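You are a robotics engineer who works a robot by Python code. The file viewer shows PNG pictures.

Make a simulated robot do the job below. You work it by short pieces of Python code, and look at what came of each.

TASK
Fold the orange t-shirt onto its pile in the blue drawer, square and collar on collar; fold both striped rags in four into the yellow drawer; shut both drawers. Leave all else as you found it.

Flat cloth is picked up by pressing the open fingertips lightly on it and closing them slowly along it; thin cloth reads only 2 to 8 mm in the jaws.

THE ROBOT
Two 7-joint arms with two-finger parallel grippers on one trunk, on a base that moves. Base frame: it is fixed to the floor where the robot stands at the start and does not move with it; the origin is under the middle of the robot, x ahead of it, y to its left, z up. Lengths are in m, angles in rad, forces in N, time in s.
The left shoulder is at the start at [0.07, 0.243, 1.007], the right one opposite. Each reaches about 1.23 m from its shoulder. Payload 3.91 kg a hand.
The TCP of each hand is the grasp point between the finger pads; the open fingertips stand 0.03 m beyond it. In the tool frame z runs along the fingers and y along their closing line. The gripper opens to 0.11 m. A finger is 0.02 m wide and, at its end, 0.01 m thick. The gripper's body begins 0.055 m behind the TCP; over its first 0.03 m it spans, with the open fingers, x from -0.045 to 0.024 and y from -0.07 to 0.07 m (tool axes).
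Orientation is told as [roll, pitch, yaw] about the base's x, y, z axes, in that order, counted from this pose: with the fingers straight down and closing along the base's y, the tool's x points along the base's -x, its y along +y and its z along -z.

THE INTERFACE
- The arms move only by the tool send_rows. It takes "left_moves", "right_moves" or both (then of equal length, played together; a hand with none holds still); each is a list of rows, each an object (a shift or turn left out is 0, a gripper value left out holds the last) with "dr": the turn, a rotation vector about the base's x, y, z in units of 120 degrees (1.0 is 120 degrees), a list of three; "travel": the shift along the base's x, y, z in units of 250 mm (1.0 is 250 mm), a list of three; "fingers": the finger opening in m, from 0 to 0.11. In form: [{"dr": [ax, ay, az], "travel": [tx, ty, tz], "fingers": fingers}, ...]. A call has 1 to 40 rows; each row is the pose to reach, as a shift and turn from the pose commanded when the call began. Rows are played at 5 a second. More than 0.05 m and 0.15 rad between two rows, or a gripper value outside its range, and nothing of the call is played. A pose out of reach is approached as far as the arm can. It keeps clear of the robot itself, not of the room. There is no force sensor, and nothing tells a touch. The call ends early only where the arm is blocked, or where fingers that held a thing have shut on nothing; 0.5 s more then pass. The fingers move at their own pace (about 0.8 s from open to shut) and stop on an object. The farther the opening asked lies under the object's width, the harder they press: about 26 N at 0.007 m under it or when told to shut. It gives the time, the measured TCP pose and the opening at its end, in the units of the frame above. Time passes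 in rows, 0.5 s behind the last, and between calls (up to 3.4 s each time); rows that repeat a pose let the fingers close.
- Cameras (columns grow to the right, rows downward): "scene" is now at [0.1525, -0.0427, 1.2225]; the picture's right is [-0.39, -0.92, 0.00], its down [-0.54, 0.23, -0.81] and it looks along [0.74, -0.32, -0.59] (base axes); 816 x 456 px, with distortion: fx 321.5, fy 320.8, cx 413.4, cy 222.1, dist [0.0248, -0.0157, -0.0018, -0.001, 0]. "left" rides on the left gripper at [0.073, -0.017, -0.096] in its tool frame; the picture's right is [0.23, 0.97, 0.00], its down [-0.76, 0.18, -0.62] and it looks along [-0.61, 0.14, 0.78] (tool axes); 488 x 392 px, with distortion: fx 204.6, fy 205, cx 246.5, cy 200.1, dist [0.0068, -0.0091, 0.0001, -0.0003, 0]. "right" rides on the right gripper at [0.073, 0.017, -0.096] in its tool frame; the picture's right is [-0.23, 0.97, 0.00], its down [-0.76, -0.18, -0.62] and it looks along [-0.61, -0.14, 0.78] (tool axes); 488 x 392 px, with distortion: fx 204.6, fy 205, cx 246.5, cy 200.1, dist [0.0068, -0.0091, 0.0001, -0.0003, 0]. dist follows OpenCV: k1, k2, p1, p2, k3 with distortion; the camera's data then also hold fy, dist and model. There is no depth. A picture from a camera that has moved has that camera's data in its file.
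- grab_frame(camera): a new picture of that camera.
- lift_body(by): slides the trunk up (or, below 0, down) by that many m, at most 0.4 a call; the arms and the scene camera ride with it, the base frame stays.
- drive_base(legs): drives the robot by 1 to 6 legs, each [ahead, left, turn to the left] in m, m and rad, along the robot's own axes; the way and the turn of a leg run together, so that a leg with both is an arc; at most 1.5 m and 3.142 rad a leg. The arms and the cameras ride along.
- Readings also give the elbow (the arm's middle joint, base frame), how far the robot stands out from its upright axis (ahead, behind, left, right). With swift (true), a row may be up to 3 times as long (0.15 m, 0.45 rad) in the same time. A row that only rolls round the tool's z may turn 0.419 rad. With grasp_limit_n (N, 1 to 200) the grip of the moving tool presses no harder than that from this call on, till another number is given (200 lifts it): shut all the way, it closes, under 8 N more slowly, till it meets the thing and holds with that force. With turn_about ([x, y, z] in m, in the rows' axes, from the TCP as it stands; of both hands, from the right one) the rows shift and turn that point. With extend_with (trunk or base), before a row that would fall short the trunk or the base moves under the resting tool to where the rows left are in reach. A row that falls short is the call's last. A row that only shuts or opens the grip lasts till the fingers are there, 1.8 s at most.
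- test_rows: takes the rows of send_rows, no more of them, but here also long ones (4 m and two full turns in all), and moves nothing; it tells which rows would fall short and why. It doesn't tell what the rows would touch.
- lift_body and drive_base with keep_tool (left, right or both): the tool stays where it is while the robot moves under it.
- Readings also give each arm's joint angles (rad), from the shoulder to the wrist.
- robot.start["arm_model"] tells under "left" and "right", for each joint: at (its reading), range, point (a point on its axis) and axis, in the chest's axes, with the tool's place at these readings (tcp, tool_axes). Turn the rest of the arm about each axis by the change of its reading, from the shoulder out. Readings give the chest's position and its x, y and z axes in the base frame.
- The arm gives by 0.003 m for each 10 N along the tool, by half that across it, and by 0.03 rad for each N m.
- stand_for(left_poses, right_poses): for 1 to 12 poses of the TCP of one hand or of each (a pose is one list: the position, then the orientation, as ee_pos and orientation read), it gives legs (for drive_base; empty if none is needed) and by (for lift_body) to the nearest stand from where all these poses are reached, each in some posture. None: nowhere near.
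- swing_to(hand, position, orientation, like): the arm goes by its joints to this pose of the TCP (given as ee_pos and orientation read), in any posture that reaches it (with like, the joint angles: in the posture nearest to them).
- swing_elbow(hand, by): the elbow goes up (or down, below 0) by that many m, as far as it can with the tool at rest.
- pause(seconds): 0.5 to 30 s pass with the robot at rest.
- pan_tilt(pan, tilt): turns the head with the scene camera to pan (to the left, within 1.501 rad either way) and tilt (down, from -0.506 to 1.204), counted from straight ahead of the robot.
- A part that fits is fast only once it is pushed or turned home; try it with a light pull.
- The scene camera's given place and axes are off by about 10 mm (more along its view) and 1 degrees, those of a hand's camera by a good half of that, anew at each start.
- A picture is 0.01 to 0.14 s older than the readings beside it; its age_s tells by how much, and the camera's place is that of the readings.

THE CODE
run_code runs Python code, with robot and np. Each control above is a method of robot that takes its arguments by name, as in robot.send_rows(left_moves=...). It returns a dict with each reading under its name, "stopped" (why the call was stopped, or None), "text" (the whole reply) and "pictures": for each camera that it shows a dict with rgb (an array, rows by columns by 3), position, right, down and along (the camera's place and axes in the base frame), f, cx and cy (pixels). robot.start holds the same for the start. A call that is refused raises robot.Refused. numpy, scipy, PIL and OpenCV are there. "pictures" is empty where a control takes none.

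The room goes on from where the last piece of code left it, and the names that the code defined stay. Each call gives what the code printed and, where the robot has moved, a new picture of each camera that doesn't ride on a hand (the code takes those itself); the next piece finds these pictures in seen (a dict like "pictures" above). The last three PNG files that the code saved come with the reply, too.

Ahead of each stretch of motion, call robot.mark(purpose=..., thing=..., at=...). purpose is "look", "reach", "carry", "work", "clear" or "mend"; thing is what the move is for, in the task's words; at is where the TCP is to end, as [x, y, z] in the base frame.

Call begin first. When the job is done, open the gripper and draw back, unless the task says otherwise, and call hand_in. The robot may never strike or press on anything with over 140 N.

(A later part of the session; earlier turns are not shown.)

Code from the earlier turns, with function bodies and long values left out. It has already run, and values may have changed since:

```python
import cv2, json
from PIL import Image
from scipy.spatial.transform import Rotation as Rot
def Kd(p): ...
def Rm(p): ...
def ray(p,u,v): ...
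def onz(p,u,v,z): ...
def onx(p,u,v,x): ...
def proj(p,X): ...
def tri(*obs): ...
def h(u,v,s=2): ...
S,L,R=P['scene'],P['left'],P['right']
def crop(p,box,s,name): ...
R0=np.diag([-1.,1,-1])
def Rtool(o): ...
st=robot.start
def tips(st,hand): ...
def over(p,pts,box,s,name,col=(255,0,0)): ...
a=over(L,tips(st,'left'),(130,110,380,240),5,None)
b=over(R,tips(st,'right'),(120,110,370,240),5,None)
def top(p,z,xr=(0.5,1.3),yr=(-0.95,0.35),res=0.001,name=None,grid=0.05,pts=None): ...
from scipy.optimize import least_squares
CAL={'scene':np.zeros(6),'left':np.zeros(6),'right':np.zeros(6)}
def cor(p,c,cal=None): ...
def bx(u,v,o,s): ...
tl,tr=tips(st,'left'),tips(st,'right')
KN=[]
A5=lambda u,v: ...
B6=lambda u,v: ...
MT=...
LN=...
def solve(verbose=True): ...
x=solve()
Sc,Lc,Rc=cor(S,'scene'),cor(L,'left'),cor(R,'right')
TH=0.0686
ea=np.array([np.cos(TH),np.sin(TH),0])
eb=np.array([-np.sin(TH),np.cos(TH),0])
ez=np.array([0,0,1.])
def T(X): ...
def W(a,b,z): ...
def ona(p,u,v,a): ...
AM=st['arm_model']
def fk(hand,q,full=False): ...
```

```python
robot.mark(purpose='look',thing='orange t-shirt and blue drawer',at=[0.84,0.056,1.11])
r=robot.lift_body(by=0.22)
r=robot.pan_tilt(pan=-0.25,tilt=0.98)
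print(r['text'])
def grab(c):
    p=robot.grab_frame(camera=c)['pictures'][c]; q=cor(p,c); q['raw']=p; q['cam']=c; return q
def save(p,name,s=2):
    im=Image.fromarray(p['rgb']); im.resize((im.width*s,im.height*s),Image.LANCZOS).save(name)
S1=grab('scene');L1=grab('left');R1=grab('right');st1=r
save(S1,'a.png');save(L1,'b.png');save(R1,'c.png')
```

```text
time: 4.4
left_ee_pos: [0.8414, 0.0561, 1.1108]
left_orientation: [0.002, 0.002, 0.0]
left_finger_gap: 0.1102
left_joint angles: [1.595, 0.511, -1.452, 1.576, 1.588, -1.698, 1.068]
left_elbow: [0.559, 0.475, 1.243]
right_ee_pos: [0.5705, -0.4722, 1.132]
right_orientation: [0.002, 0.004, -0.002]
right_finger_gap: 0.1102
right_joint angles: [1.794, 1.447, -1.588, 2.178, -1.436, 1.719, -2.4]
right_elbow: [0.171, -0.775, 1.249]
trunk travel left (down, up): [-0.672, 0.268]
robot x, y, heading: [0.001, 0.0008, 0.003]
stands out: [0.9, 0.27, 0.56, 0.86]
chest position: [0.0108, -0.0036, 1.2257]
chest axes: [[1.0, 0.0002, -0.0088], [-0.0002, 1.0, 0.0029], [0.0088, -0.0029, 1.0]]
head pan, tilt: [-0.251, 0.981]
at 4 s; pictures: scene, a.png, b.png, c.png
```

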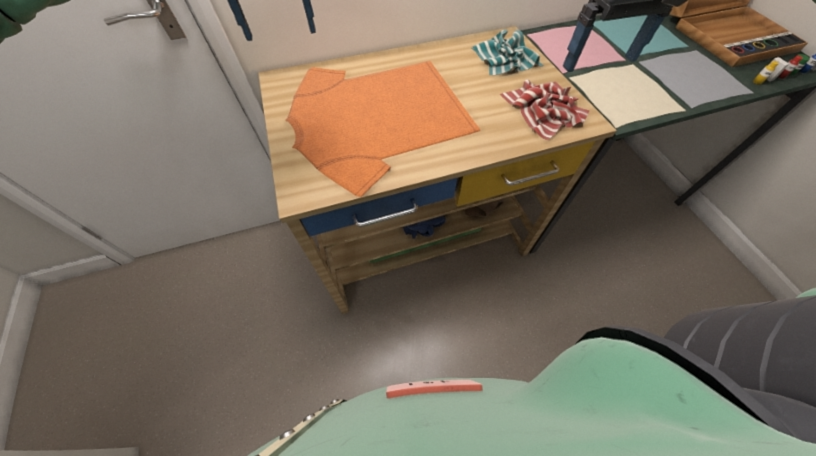

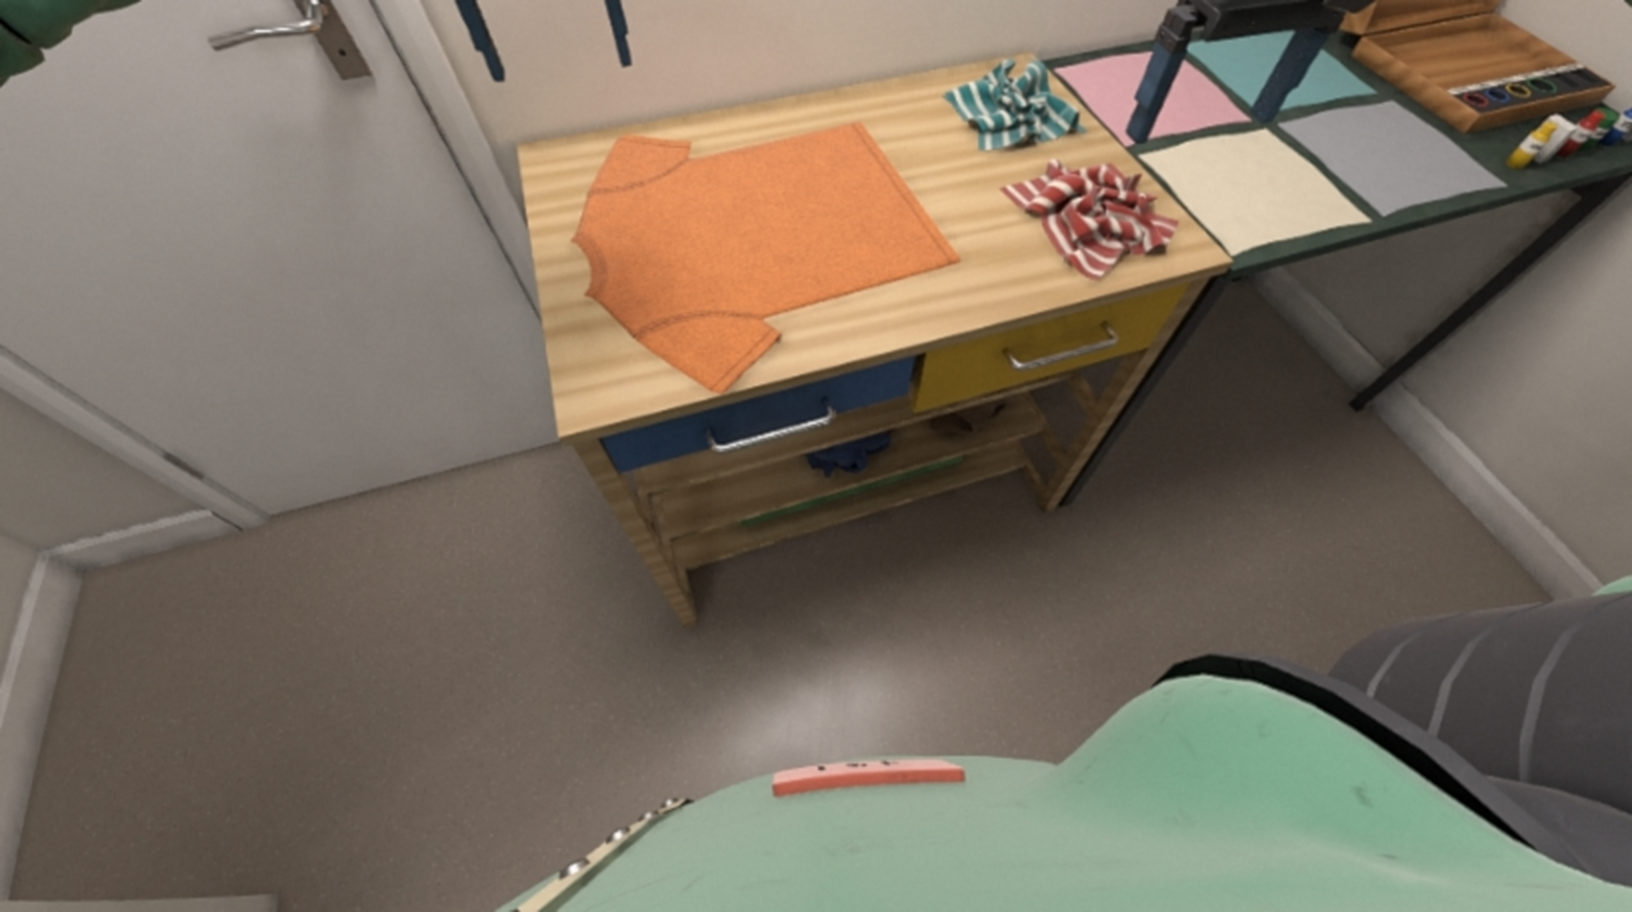

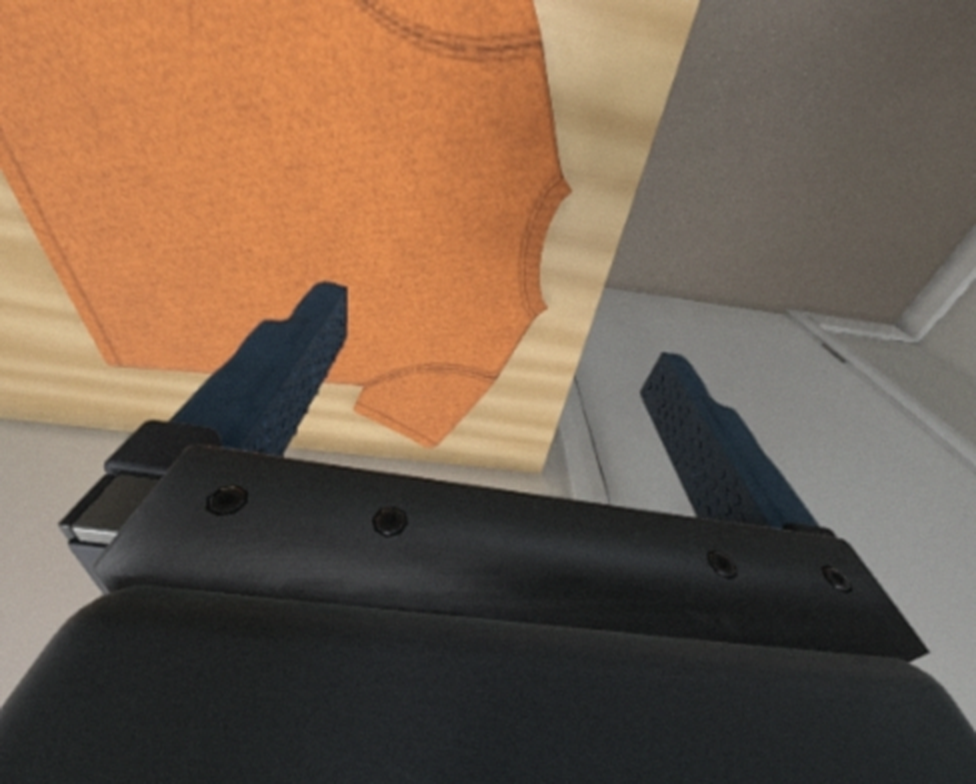

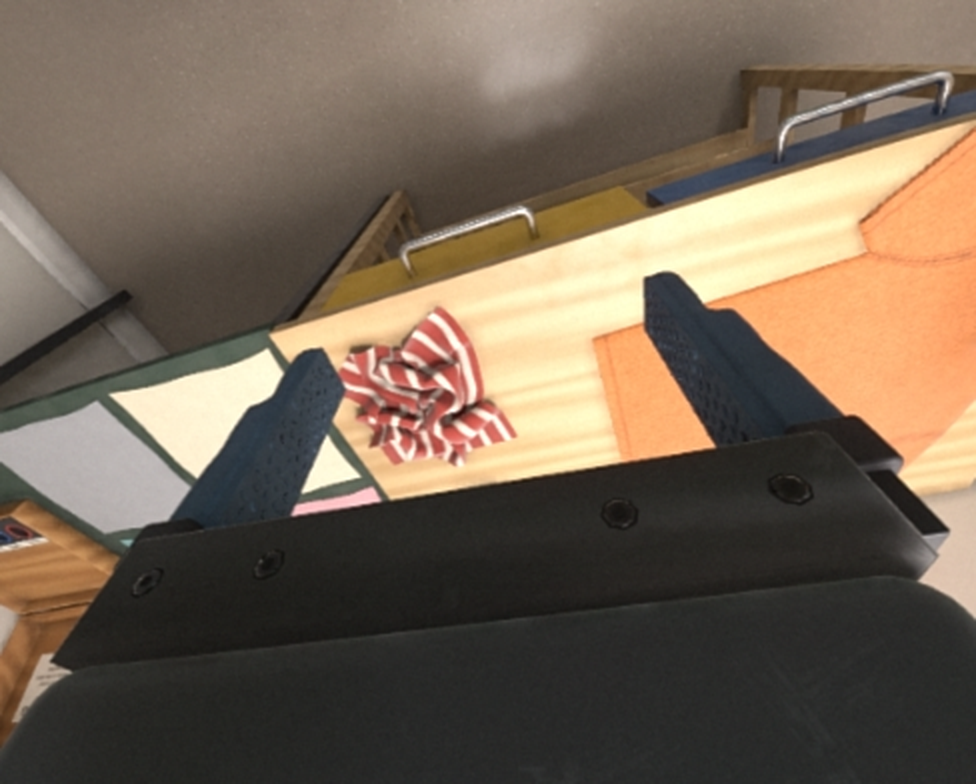

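```python
s1,l1,r1=S1['raw'],L1['raw'],R1['raw']
MT['collarN'][1].extend([('scene',s1,h(586,294)),('left',l1,h(572,193))])
MT['collarF'][1].extend([('scene',s1,h(572,240)),('left',l1,h(547,309))])
MT['tabR'][1].extend([('scene',s1,h(1232,260)),('right',r1,h(268,332))])
MT['red'][1].extend([('scene',s1,h(1099,277)),('right',r1,h(440,307))])
MT['yLL'][1].extend([('scene',s1,h(914,413)),('right',r1,h(620,185))])
MT['yFL'][1].extend([('scene',s1,h(1007,352)),('right',r1,h(534,235))])
MT['yFR'][1].extend([('scene',s1,h(1105,325)),('right',r1,h(413,274))])
MT['bFR'][1].extend([('scene',s1,h(825,402)),('right',r1,h(779,160))])
MT['hemN']=(1,[('scene',S,A5(1346,354)),('scene',s1,h(959,260)),('right',r1,h(592,339))])
MT['hemF']=(1,[('scene',S,A5(1047,109)),('scene',s1,h(862,122)),('left',l1,h(107,365))])
MT['slFlow']=(1,[('scene',S,A5(601,174)),('scene',s1,h(691,142)),('left',l1,h(354,408))])
MT['slFtop']=(1,[('scene',s1,h(621,135)),('left',l1,h(436,447))])
MT['slNlow']=(1,[('scene',S,A5(850,567)),('scene',s1,h(781,336)),('right',r1,h(860,222))])
MT['slNtop']=(1,[('scene',S,A5(660,742)),('scene',s1,h(721,392))])
MT['pitN']=(1,[('scene',S,A5(802,531)),('scene',s1,h(763,317)),('right',r1,h(866,252))])
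MT['pitF']=(1,[('scene',S,A5(592,208)),('scene',s1,h(689,160)),('left',l1,h(362,386))])
MT['shF']=(1,[('scene',S,A5(299,289)),('scene',s1,h(589,193)),('left',l1,h(499,377))])
MT['shN']=(1,[('scene',S,A5(381,616)),('scene',s1,h(636,336)),('left',l1,h(543,42))])
MT['tabFL']=(1,[('scene',s1,h(517,146)),('left',l1,h(543,472))])
MT['tabNL']=(1,[('scene',s1,h(557,437)),('scene',S,A5(66,938))])
MT['tabFR']=(1,[('scene',s1,h(1032,53))])
del MT['tabFR']
LN+=[('front','scene',s1,h(557,437)),('front','scene',s1,h(1232,260)),('front','right',r1,h(268,332)),('front','right',r1,h(972,121)),('left','left',l1,h(699,2)),('left','left',l1,h(543,472)),('left','scene',s1,h(517,146)),('left','scene',s1,h(557,437)),('right','scene',s1,h(1032,53))]
x=solve()
S1=cor(s1,'scene');L1=cor(l1,'left');R1=cor(r1,'right')
TH=x[19]; ea=np.array([np.cos(TH),np.sin(TH),0]);eb=np.array([-np.sin(TH),np.cos(TH),0]);ZT=x[18]
for n,uv in [('corner',(85,570)),('wall',(15,890)),('rwall',(1590,625))]: print(n,onz(S1,*h(*uv),0))
print('chest front',ray(S1,*h(870,757)))
top(S1,ZT,name='c.png');
for n,uv in [('bar L',(722,447)),('bar R',(828,418))]: print(n,T(onz(S1,*h(*uv),0.7155)))
print(T(tri((S1,*h(719,447)),(R1,*h(944,77)),(cor(S,'scene'),*A5(655,941)))[0]),T(tri((S1,*h(831,416)),(R1,*h(785,126)),(cor(S,'scene'),*A5(1028,797)))[0]))
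```

```text
{'scene': array([-0.0177,  0.0055, -0.0001,  0.0048, -0.0096, -0.0106]), 'left': array([ 0.0056,  0.    ,  0.0042, -0.0046,  0.0006,  0.0007]), 'right': array([-0.0067,  0.0162,  0.0023,  0.0017,  0.0007,  0.0024])}
zt,th,front,left,right [ 0.7989  0.0708  0.6201  0.1228 -0.8012] sd [0.0013 0.0024 0.0015 0.0023 0.0041] cost 35.56582063223925
collarN [0.8326 0.1235 0.8004]
collarF [0.9449 0.1358 0.8005]
tabR [ 0.6742 -0.754   0.8   ]
red [ 0.6869 -0.5532  0.8023]
yLL [ 0.6567 -0.3044  0.6171]
yFL [ 0.6637 -0.4335  0.7172]
yFR [ 0.6735 -0.5913  0.7192]
bFR [ 0.6424 -0.1581  0.7173]
hemN [ 0.7709 -0.3874  0.8007]
hemF [ 1.1259 -0.3465  0.8008]
slFlow [ 1.1311 -0.0627  0.8019]
slFtop [1.1775 0.0465 0.8012]
slNlow [ 0.6973 -0.1144  0.8008]
slNtop [ 0.625  -0.0251  0.8007]
pitN [ 0.7314 -0.0995  0.8015]
pitF [ 1.092  -0.0532  0.8007]
shF [1.0437 0.1042 0.8015]
shN [0.7402 0.0677 0.8016]
tabFL [1.1925 0.2074 0.8006]
tabNL [0.6082 0.1659 0.8007]
[-1.5  0.5 -0.   0.7 -1.4 -0.9  0.7  0.   0.5 -1.2  0.2  0.1 -0.8  2.
  0.3  0.4  0.2  0.3  0.2 -1.   0.2  1.   0.5 -0.9 -1.1  2.1 -0.3 -2.1
  1.4  0.4  0.1 -0.3 -0.4  2.2  0.3  0.4  0.2  0.   0.1 -0.   0.1 -0.2
 -0.1 -0.4  0.6  0.4  0.8  0.  -0.5 -0.6 -0.  -0.1 -0.2 -0.1 -0.3 -0.8
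 -0.3 -0.3 -0.1 -0.7 -0.1 -0.2 -0.4 -0.2 -0.2 -0.1 -0.5  0.3 -0.6  0.
  0.2 -0.7 -0.4 -0.2 -0.5 -0.4  0.2  0.6  0.5  1.4 -0.   0.7 -1.5  0.9
 -0.5  1.2 -1.   1.4 -0.9 -0.5  0.   0.4 -0.1 -0.1  0.4 -0.3  0.4  0.3
  0.6  0.6  0.3 -0.6 -0.1 -1.2 -0.1  0.9 -0.5  0.  -0.1 -0.4 -0.1 -0.9
 -0.3 -0.1  0.2  0.4 -0.1  0.4 -0.3 -1.1  0.2 -1.2 -0.1 -0.2  0.3  1.
  0.   0.5  0.3 -0.1  0.4 -0.1 -0.2 -0.7  0.3 -0.4  0.5  0.3  0.3  0.3
  0.7  0.3  0.7  0.1 -0.6  0.8 -0.6  0.3 -0.1  0.4  0.7 -0.1 -0.6  0.3
  0.2 -0.1 -0.2 -0.3  0.2  0.3  0.3 -0.6  0.1  0.7  0.4 -0.1  0.3 -0.1
  0.5 -0.3  0.1 -0.5  0.8 -0.3  0.3 -0.6  1.1  0.  -0.1 -0.8  0.1  0.4
  0.4  0.3 -1.4  0.2 -0.3  0.  -0.1  0.  -0.5  0.2 -0.3 -0.1  1.  -0.3
 -0.5  0.1  0.1 -2.  -0.  -0.7  0.4  0.   1.6 -0.1  0.3 -0.4 -0.  -0.7
  0.3 -2.6 -0.2  0.9 -0.7  0.3 -0.2  0.1  0.2  0.9  0.8]
corner [1.09919294 1.48189773 0.        ]
wall [0.43662009 1.42597034 0.        ]
rwall [ 0.11944412 -1.79292012  0.        ]
chest front (array([ 0.14016304, -0.02888193,  1.4241176 ]), array([ 0.09178063, -0.08956285, -0.99174332]))
bar L [ 0.6014 -0.0534  0.7155]
bar R [ 0.6014 -0.1987  0.7155]
[ 0.5994 -0.0485  0.7196] [ 0.5989 -0.2029  0.7231]
at 4 s; pictures: c.png
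```

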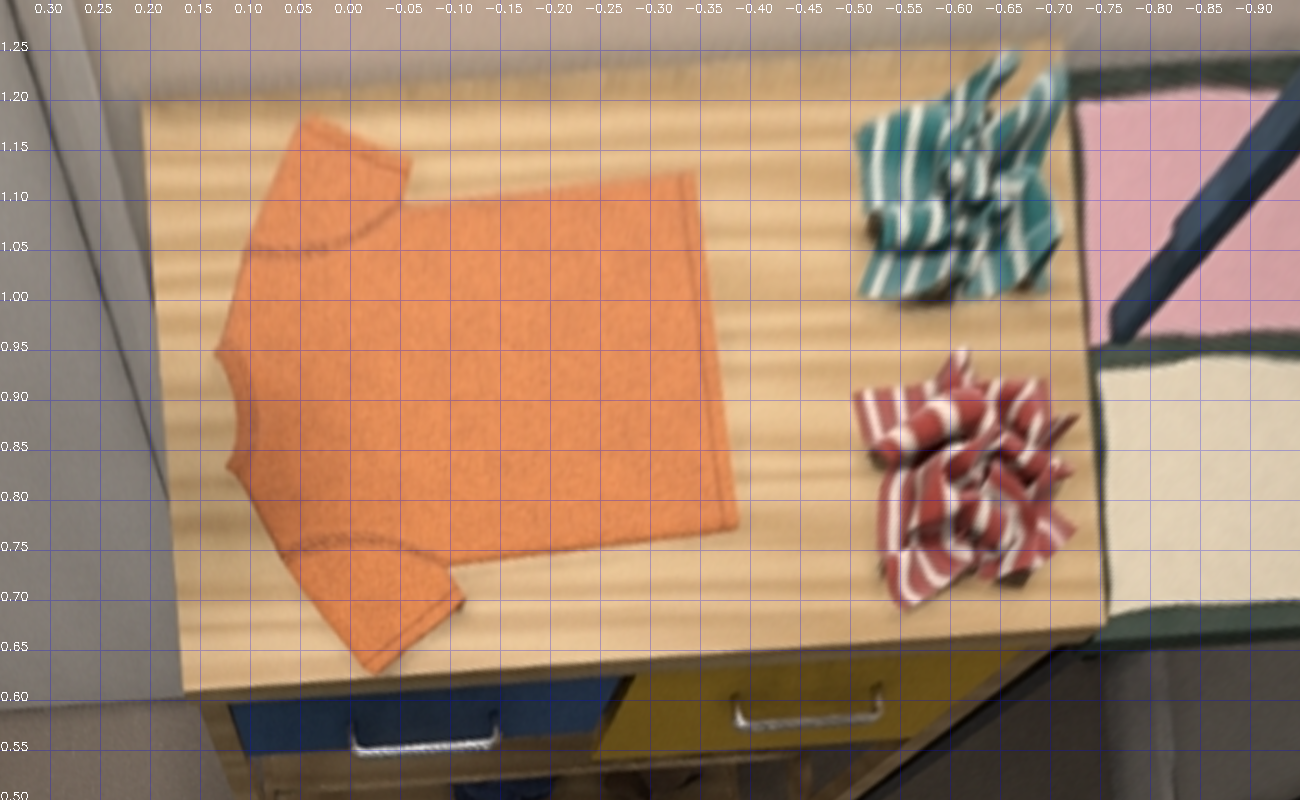

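```python
from scipy.interpolate import PchipInterpolator
from scipy.spatial.transform import Slerp
CMD={};LAST=r
def meas(r,hd): return np.array(r[hd+'_ee_pos']),Rot.from_matrix(Rtool(r[hd+'_orientation']))
def sync(r,hands=('left','right')):
    for hd in hands: CMD[hd]=meas(r,hd)
sync(r); GR={'left':0.11,'right':0.11}
def ori(yaw,tilt=0,taz=0):
    "yaw about z; fingers lean by tilt toward azimuth taz"
    ax=np.array([np.sin(taz),-np.cos(taz),0])
    return Rot.from_rotvec(ax*tilt)*Rot.from_rotvec([0,0,yaw])*Rot.from_matrix(R0)
def curve(hd,wps,start=None):
    "wps: (pos,rot,fingers); returns f(s), nominal length in rows at full speed"
    p0,r0=start or CMD[hd];Ps=[p0];Rs=[r0];Gs=[GR[hd]]
    for w in wps:
        Ps.append(np.array(w[0],float));Rs.append(w[1] if len(w)>1 and w[1] is not None else Rs[-1]);Gs.append(w[2] if len(w)>2 and w[2] is not None else Gs[-1])
    d=[max(np.linalg.norm(Ps[i+1]-Ps[i])/0.05,(Rs[i+1]*Rs[i].inv()).magnitude()/0.15,0.02) for i in range(len(wps))]
    s=np.concatenate([[0],np.cumsum(d)]);Ltot=s[-1];s=s/Ltot
    fp=PchipInterpolator(s,np.array(Ps));fr=Slerp(s,Rot.concatenate(Rs))
    return (lambda t:(fp(t),fr(min(max(t,0),1)),float(np.interp(t,s,Gs)))),Ltot
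def ease(n,k=2):
    w=np.array([min(1,(i+1)/(k+1),(n-i)/(k+1)) for i in range(n)]);return np.cumsum(w)/w.sum()
def okstep(hd,ps):
    p,q=CMD[hd]
    for a in ps:
        if np.linalg.norm(a[0]-p)>0.0495 or (a[1]*q.inv()).magnitude()>0.148: return False
        p,q=a[0],a[1]
    return True
def plan(speed=0.8,n=None,k=2,**hw):
    cs={hd:curve(hd,w) for hd,w in hw.items()}
    n=n or max(2,int(np.ceil(max(c[1] for c in cs.values())/speed))+k)
    while True:
        out={hd:[c[0](t) for t in ease(n,k)] for hd,c in cs.items()}
        if all(okstep(hd,out[hd]) for hd in out): return out
        n+=1
def rows(hd,ps):
    p0,r0=CMD[hd];o=[]
    for a in ps:
        d={'dr':((a[1]*r0.inv()).as_rotvec()/np.radians(120)).tolist(),'travel':((np.array(a[0])-p0)/0.25).tolist()}
        if a[2] is not None: d['fingers']=float(np.clip(a[2],0,0.11))
        o.append(d)
    return o
def test(pl):
    n=len(next(iter(pl.values())));idx=np.unique(np.linspace(0,n-1,min(n,40)).round().astype(int))
    t=robot.test_rows(**{hd+'_moves':rows(hd,[ps[i] for i in idx]) for hd,ps in pl.items()});print(n,'rows:',t['text']);return t
def brief(r):
    print('t',r['time'],'stopped:',r['stopped'])
    for hd in('left','right'):
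        p,q=meas(r,hd);print(hd,p,'T',T(p),'err mm',((p-CMD[hd][0])*1000).round(1),'rot',round((q*CMD[hd][1].inv()).magnitude(),3),'gap',r[hd+'_finger_gap'],'q',r[hd+'_joint angles'],'elb',r[hd+'_elbow'])
def play(pl,quiet=False,**kw):
    global LAST
    n=len(next(iter(pl.values())))
    for i in range(0,n,40):
        r=robot.send_rows(**{hd+'_moves':rows(hd,ps[i:i+40]) for hd,ps in pl.items()},**kw);LAST=r
        for hd,ps in pl.items():
            e=ps[min(i+40,n)-1];CMD[hd]=(np.array(e[0],float),e[1])
            if e[2] is not None: GR[hd]=e[2]
        if r['stopped']:
            print(r['text']);brief(r);sync(r,pl.keys());raise RuntimeError('stopped: '+str(r['stopped']))
    if not quiet: brief(r)
    return r
def go(speed=0.8,n=None,k=2,quiet=False,**hw): return play(plan(speed,n,k,**hw),quiet)
def zt(q): return q.apply([0,0,1.])
def mark(purpose,thing,at): robot.mark(purpose=purpose,thing=thing,at=[float(v) for v in at])
BAR=W(0.600,-0.124,0.719)
qh=ori(TH-np.pi/2,np.radians(60),TH)
pre=BAR-zt(qh)*(0.015+0.055)
wp=[(W(0.66,-0.04,0.98),ori(TH-0.9,np.radians(25),TH),0.08),(pre+np.array([-0.01,0.01,0.06]),ori(TH-1.45,np.radians(54),TH),0.045),(pre,qh,0.036)]
pl=plan(left=wp);test(pl)
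# whole pull, test only
pp=pl['left'][::2]+[(BAR-zt(qh)*.015,qh,.036)]
for d in np.linspace(0.03,0.36,12):
    q=ori(TH-np.pi/2,np.radians(np.interp(d,[0.06,0.33],[60,20])),TH);pp.append((BAR-ea*d-zt(q)*.015,q,0.036))
test({'left':pp});
```

```text
18 rows: every row is in reach
22 rows: left hand would fall short: row 22 (row 22: the arm would meet the robot's body; short by 0.006 m and 0.0 rad; the last pose is in reach with the trunk moved by 0.05 m; with extend_with the robot looks for a place from which the rows are in reach)
at 4 s; pictures: scene
```

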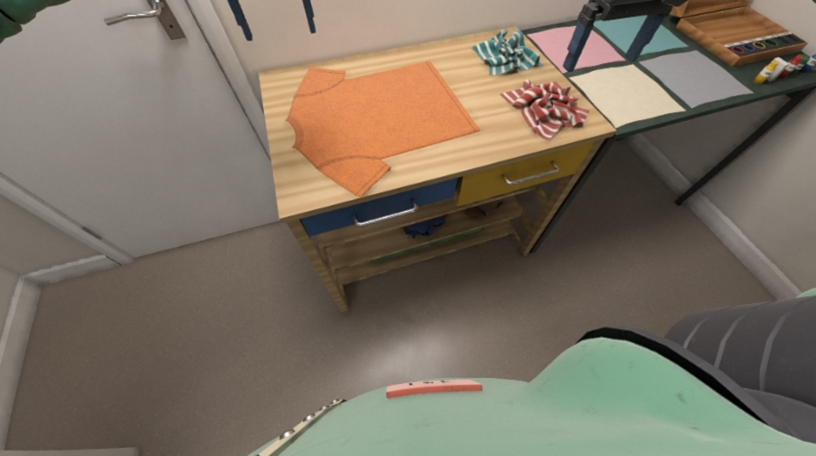

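```python
mark('reach','blue drawer',BAR-zt(qh)*.015)
r=play(pl)
L2=grab('left');S2=grab('scene')
pts=[BAR+eb*t for t in np.linspace(-.08,.08,9)]
over(L2,pts,(0,0,488,392),3,'a.png');over(S2,pts,(250,130,500,290),5,'b.png');
```

```text
t 9.5 stopped: None
left [ 0.5453 -0.0843  0.7556] T [ 0.538  -0.1227  0.7556] err mm [-1.5  1.2  1.6] rot 0.004 gap 0.035 q [1.407, 0.106, -2.278, 2.093, 0.25, -1.82, 0.808] elb [0.599, 0.272, 1.1149]
right [ 0.5704 -0.4722  1.1322] T [ 0.5356 -0.5114  1.1322] err mm [-0.1  0.   0.2] rot 0.0 gap 0.1102 q [1.792, 1.442, -1.588, 2.176, -1.436, 1.719, -2.396] elb [0.174, -0.774, 1.25]
at 10 s; pictures: scene, a.png, b.png
```

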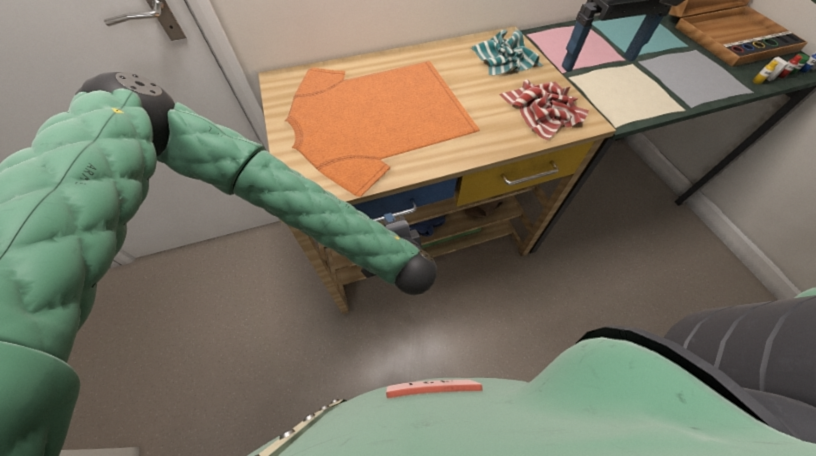

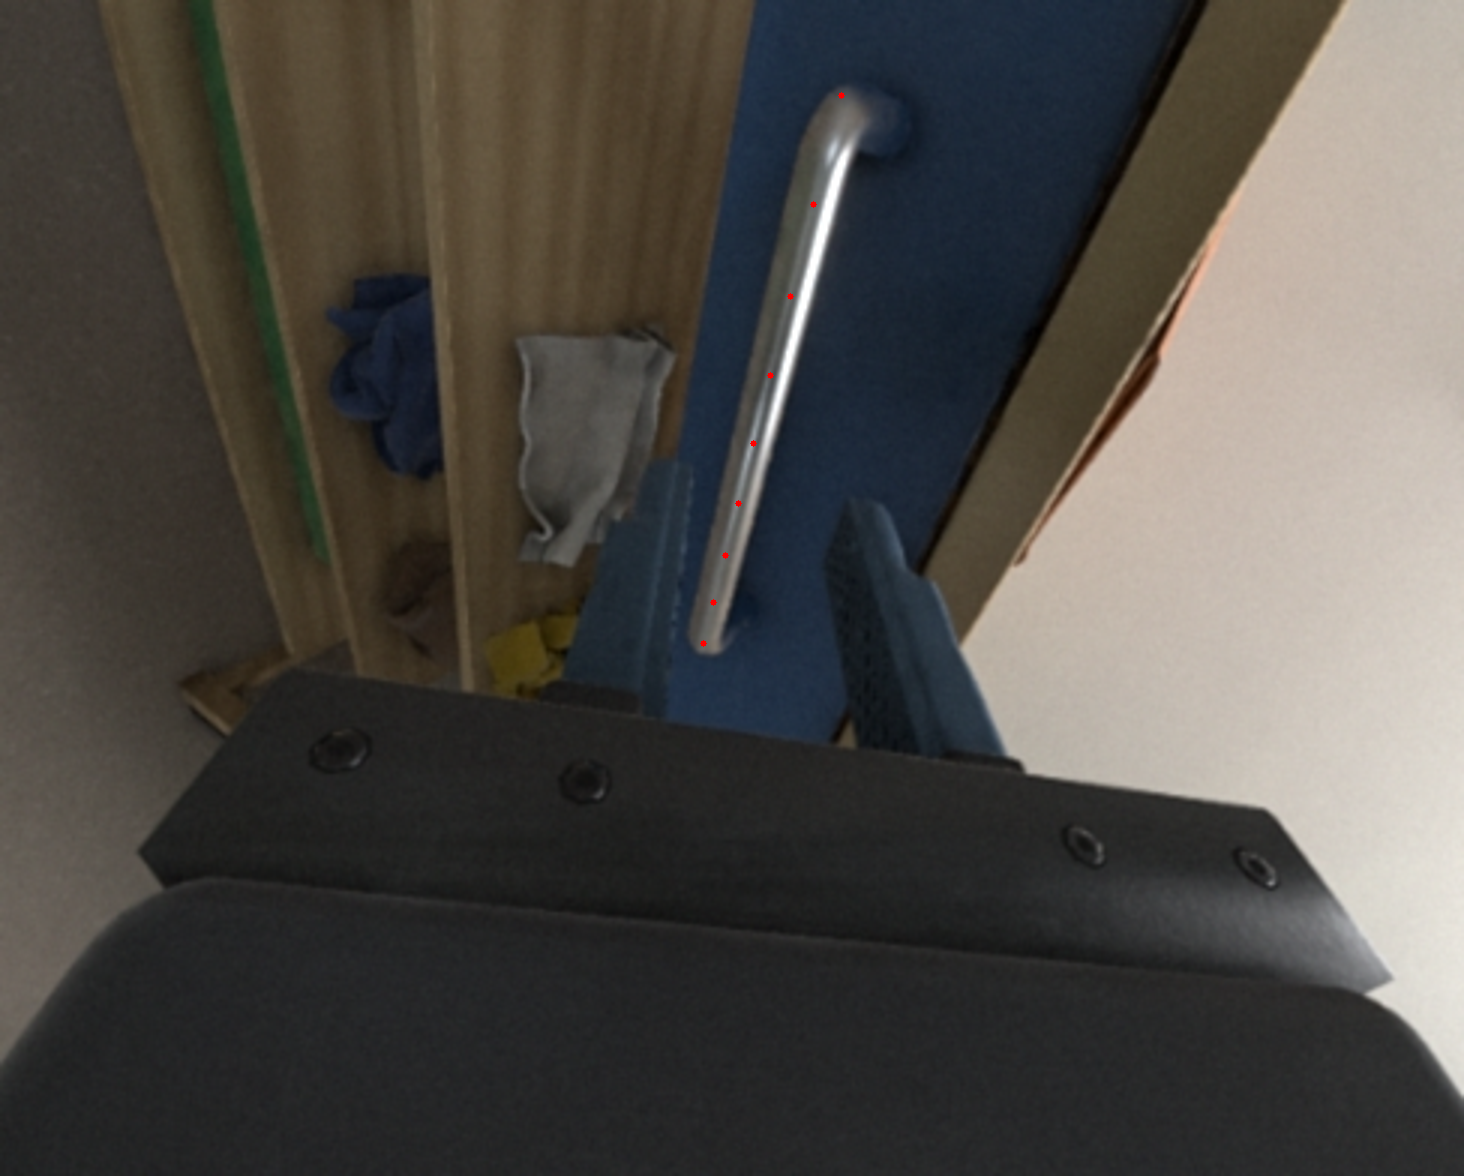

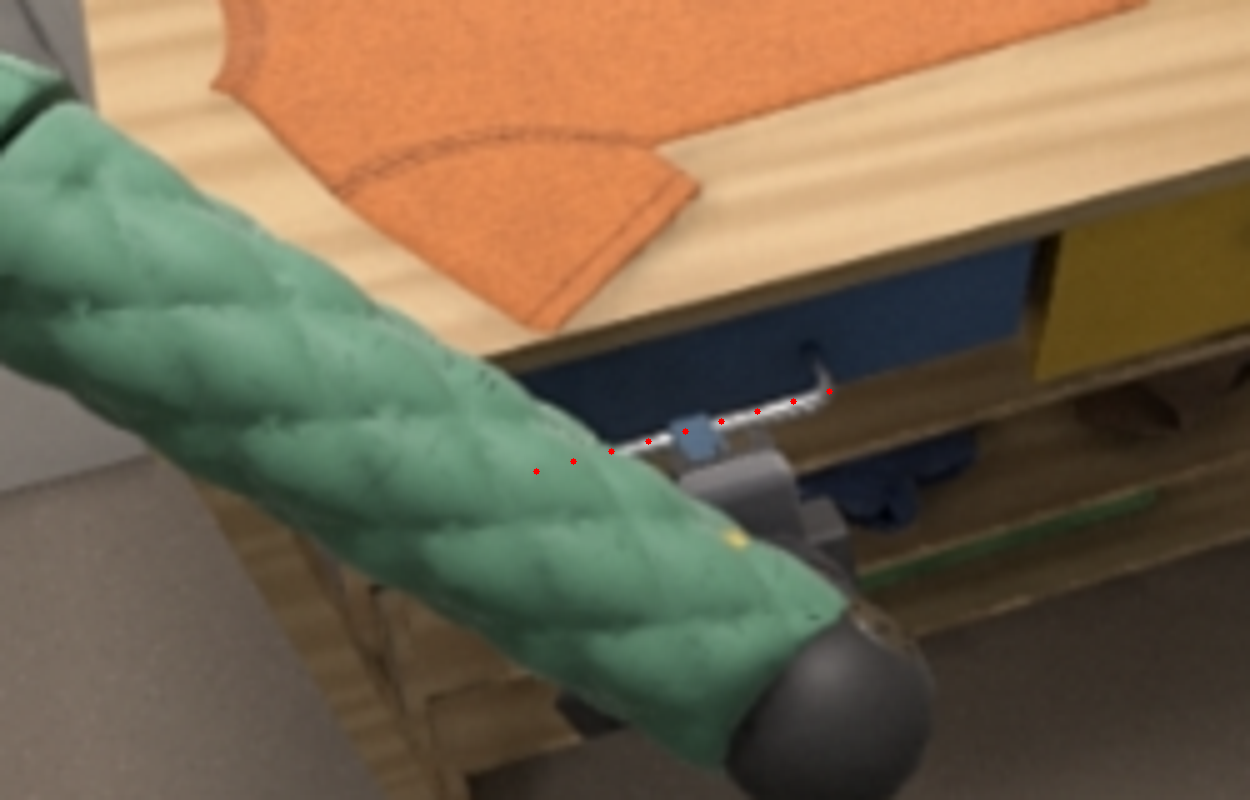

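```python
def hold(hands,g,n=1,**kw):
    return play({hd:[(CMD[hd][0],CMD[hd][1],g)]*n for hd in hands},**kw)
def stepto(pl,g=None,n=1):
    for hd in pl: pl[hd]=pl[hd]+[(pl[hd][-1][0],pl[hd][-1][1],pl[hd][-1][2] if g is None else g)]*n
    return pl
play(stepto(plan(speed=0.5,left=[(BAR-zt(qh)*.015,qh,0.036)]),0.0,1))
def hpose(d,bar=BAR,yaw=TH-np.pi/2):
    q=ori(yaw,np.radians(np.interp(d,[0.06,0.33],[60,20])),TH);return (bar-ea*d-zt(q)*.015,q,0.0)
if LAST['left_finger_gap']>0.005:
    mark('work','blue drawer',hpose(0.26)[0])
    play({'left':[hpose(d) for d in 0.26*ease(14,3)]})
    L3=grab('left');S3=grab('scene');save(L3,'a.png');save(S3,'b.png')
```

```text
t 11.6 stopped: None
left [ 0.5925 -0.081   0.7272] T [ 0.5853 -0.1227  0.7272] err mm [-1.8  1.1  0.7] rot 0.008 gap 0.0119 q [1.407, 0.124, -2.295, 1.997, 0.229, -1.703, 0.798] elb [0.599, 0.282, 1.114]
right [ 0.5705 -0.4723  1.1323] T [ 0.5356 -0.5115  1.1323] err mm [ 0.  -0.1  0.3] rot 0.0 gap 0.1102 q [1.794, 1.442, -1.588, 2.178, -1.436, 1.719, -2.395] elb [0.174, -0.774, 1.25]
t 14.8 stopped: None
left [ 0.3442 -0.0983  0.7351] T [ 0.3364 -0.1224  0.7351] err mm [3.8 1.9 3.2] rot 0.014 gap 0.0119 q [1.199, 0.093, -2.154, 2.281, 0.518, -1.812, 0.859] elb [0.5669, 0.261, 1.011]
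right [ 0.5706 -0.4722  1.132 ] T [ 0.5358 -0.5114  1.132 ] err mm [0.1 0.  0. ] rot 0.0 gap 0.1102 q [1.792, 1.442, -1.588, 2.178, -1.436, 1.719, -2.396] elb [0.174, -0.774, 1.25]
at 15 s; pictures: scene, a.png, b.png
```

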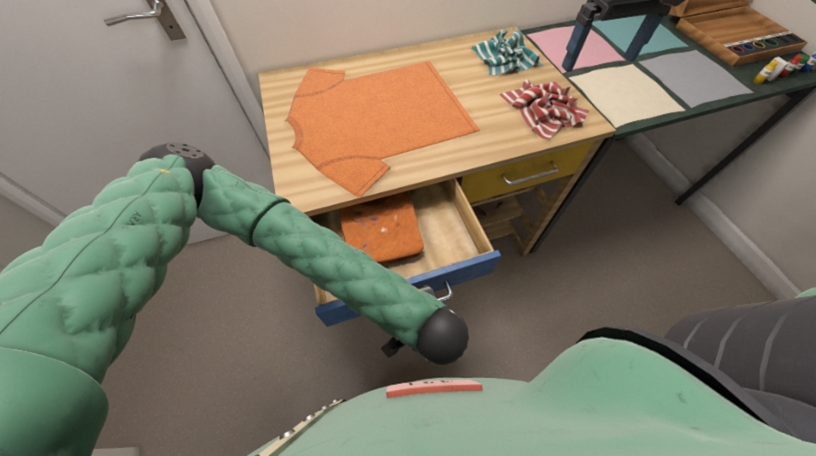

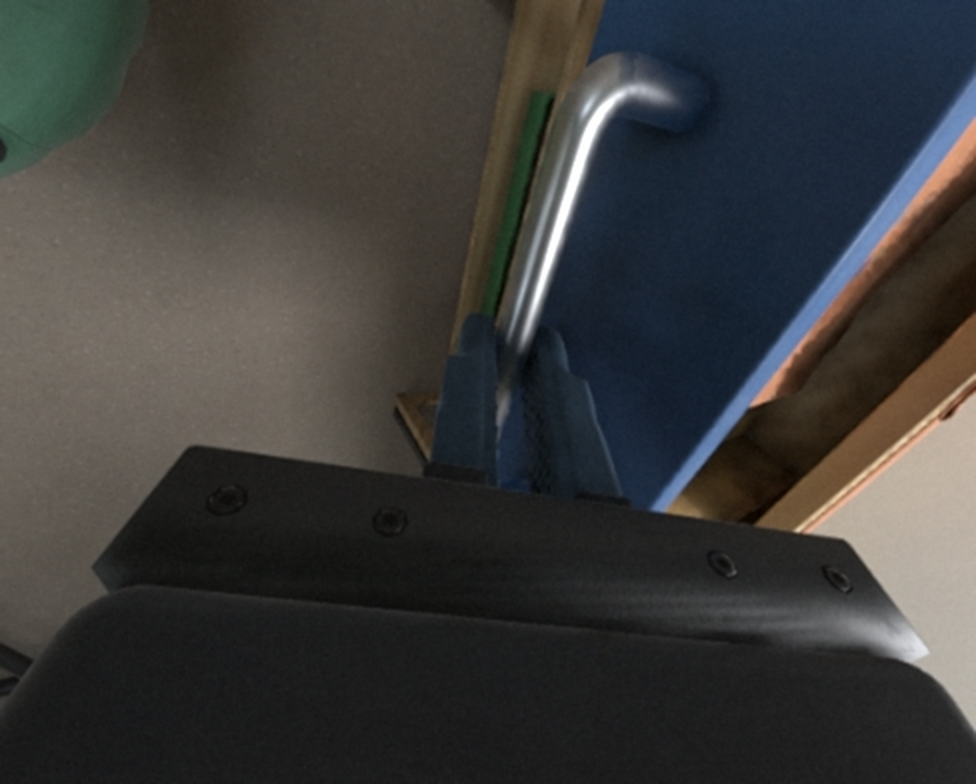

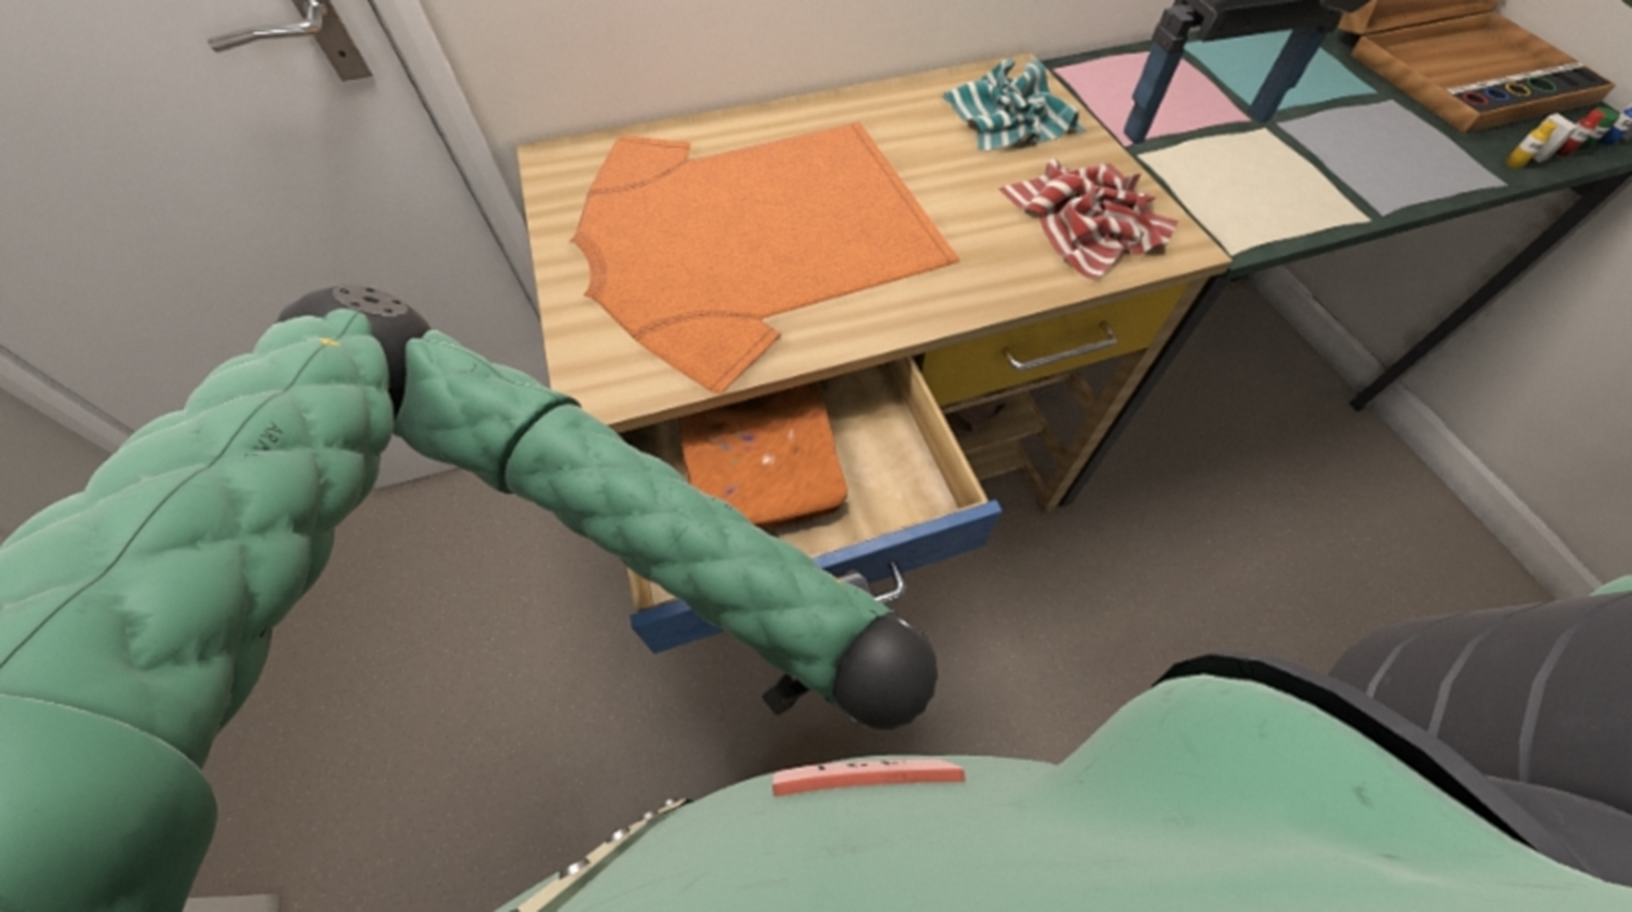

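```python
pl={'left':[hpose(0.26+d) for d in 0.07*ease(6,2)]}
test(pl)
mark('work','blue drawer',hpose(0.33)[0])
play(pl)
L3=grab('left');S3=grab('scene');save(L3,'a.png');crop(S3,(290,160,530,380),6,'b.png')
top(S3,0.71,xr=(0.25,0.8),yr=(-0.35,0.2),res=0.0005,name='c.png');
```

```text
6 rows: every row is in reach
t 16.4 stopped: None
left [ 0.2762 -0.1032  0.7374] T [ 0.2682 -0.1225  0.7374] err mm [3.2 1.7 4.3] rot 0.017 gap 0.0119 q [1.115, 0.079, -2.112, 2.327, 0.613, -1.799, 0.881] elb [0.548, 0.254, 0.971]
right [ 0.5706 -0.4719  1.1324] T [ 0.5358 -0.5111  1.1324] err mm [0.1 0.3 0.4] rot 0.002 gap 0.1102 q [1.794, 1.442, -1.588, 2.176, -1.435, 1.721, -2.396] elb [0.174, -0.774, 1.249]
at 16 s; pictures: scene, a.png, b.png, c.png
```

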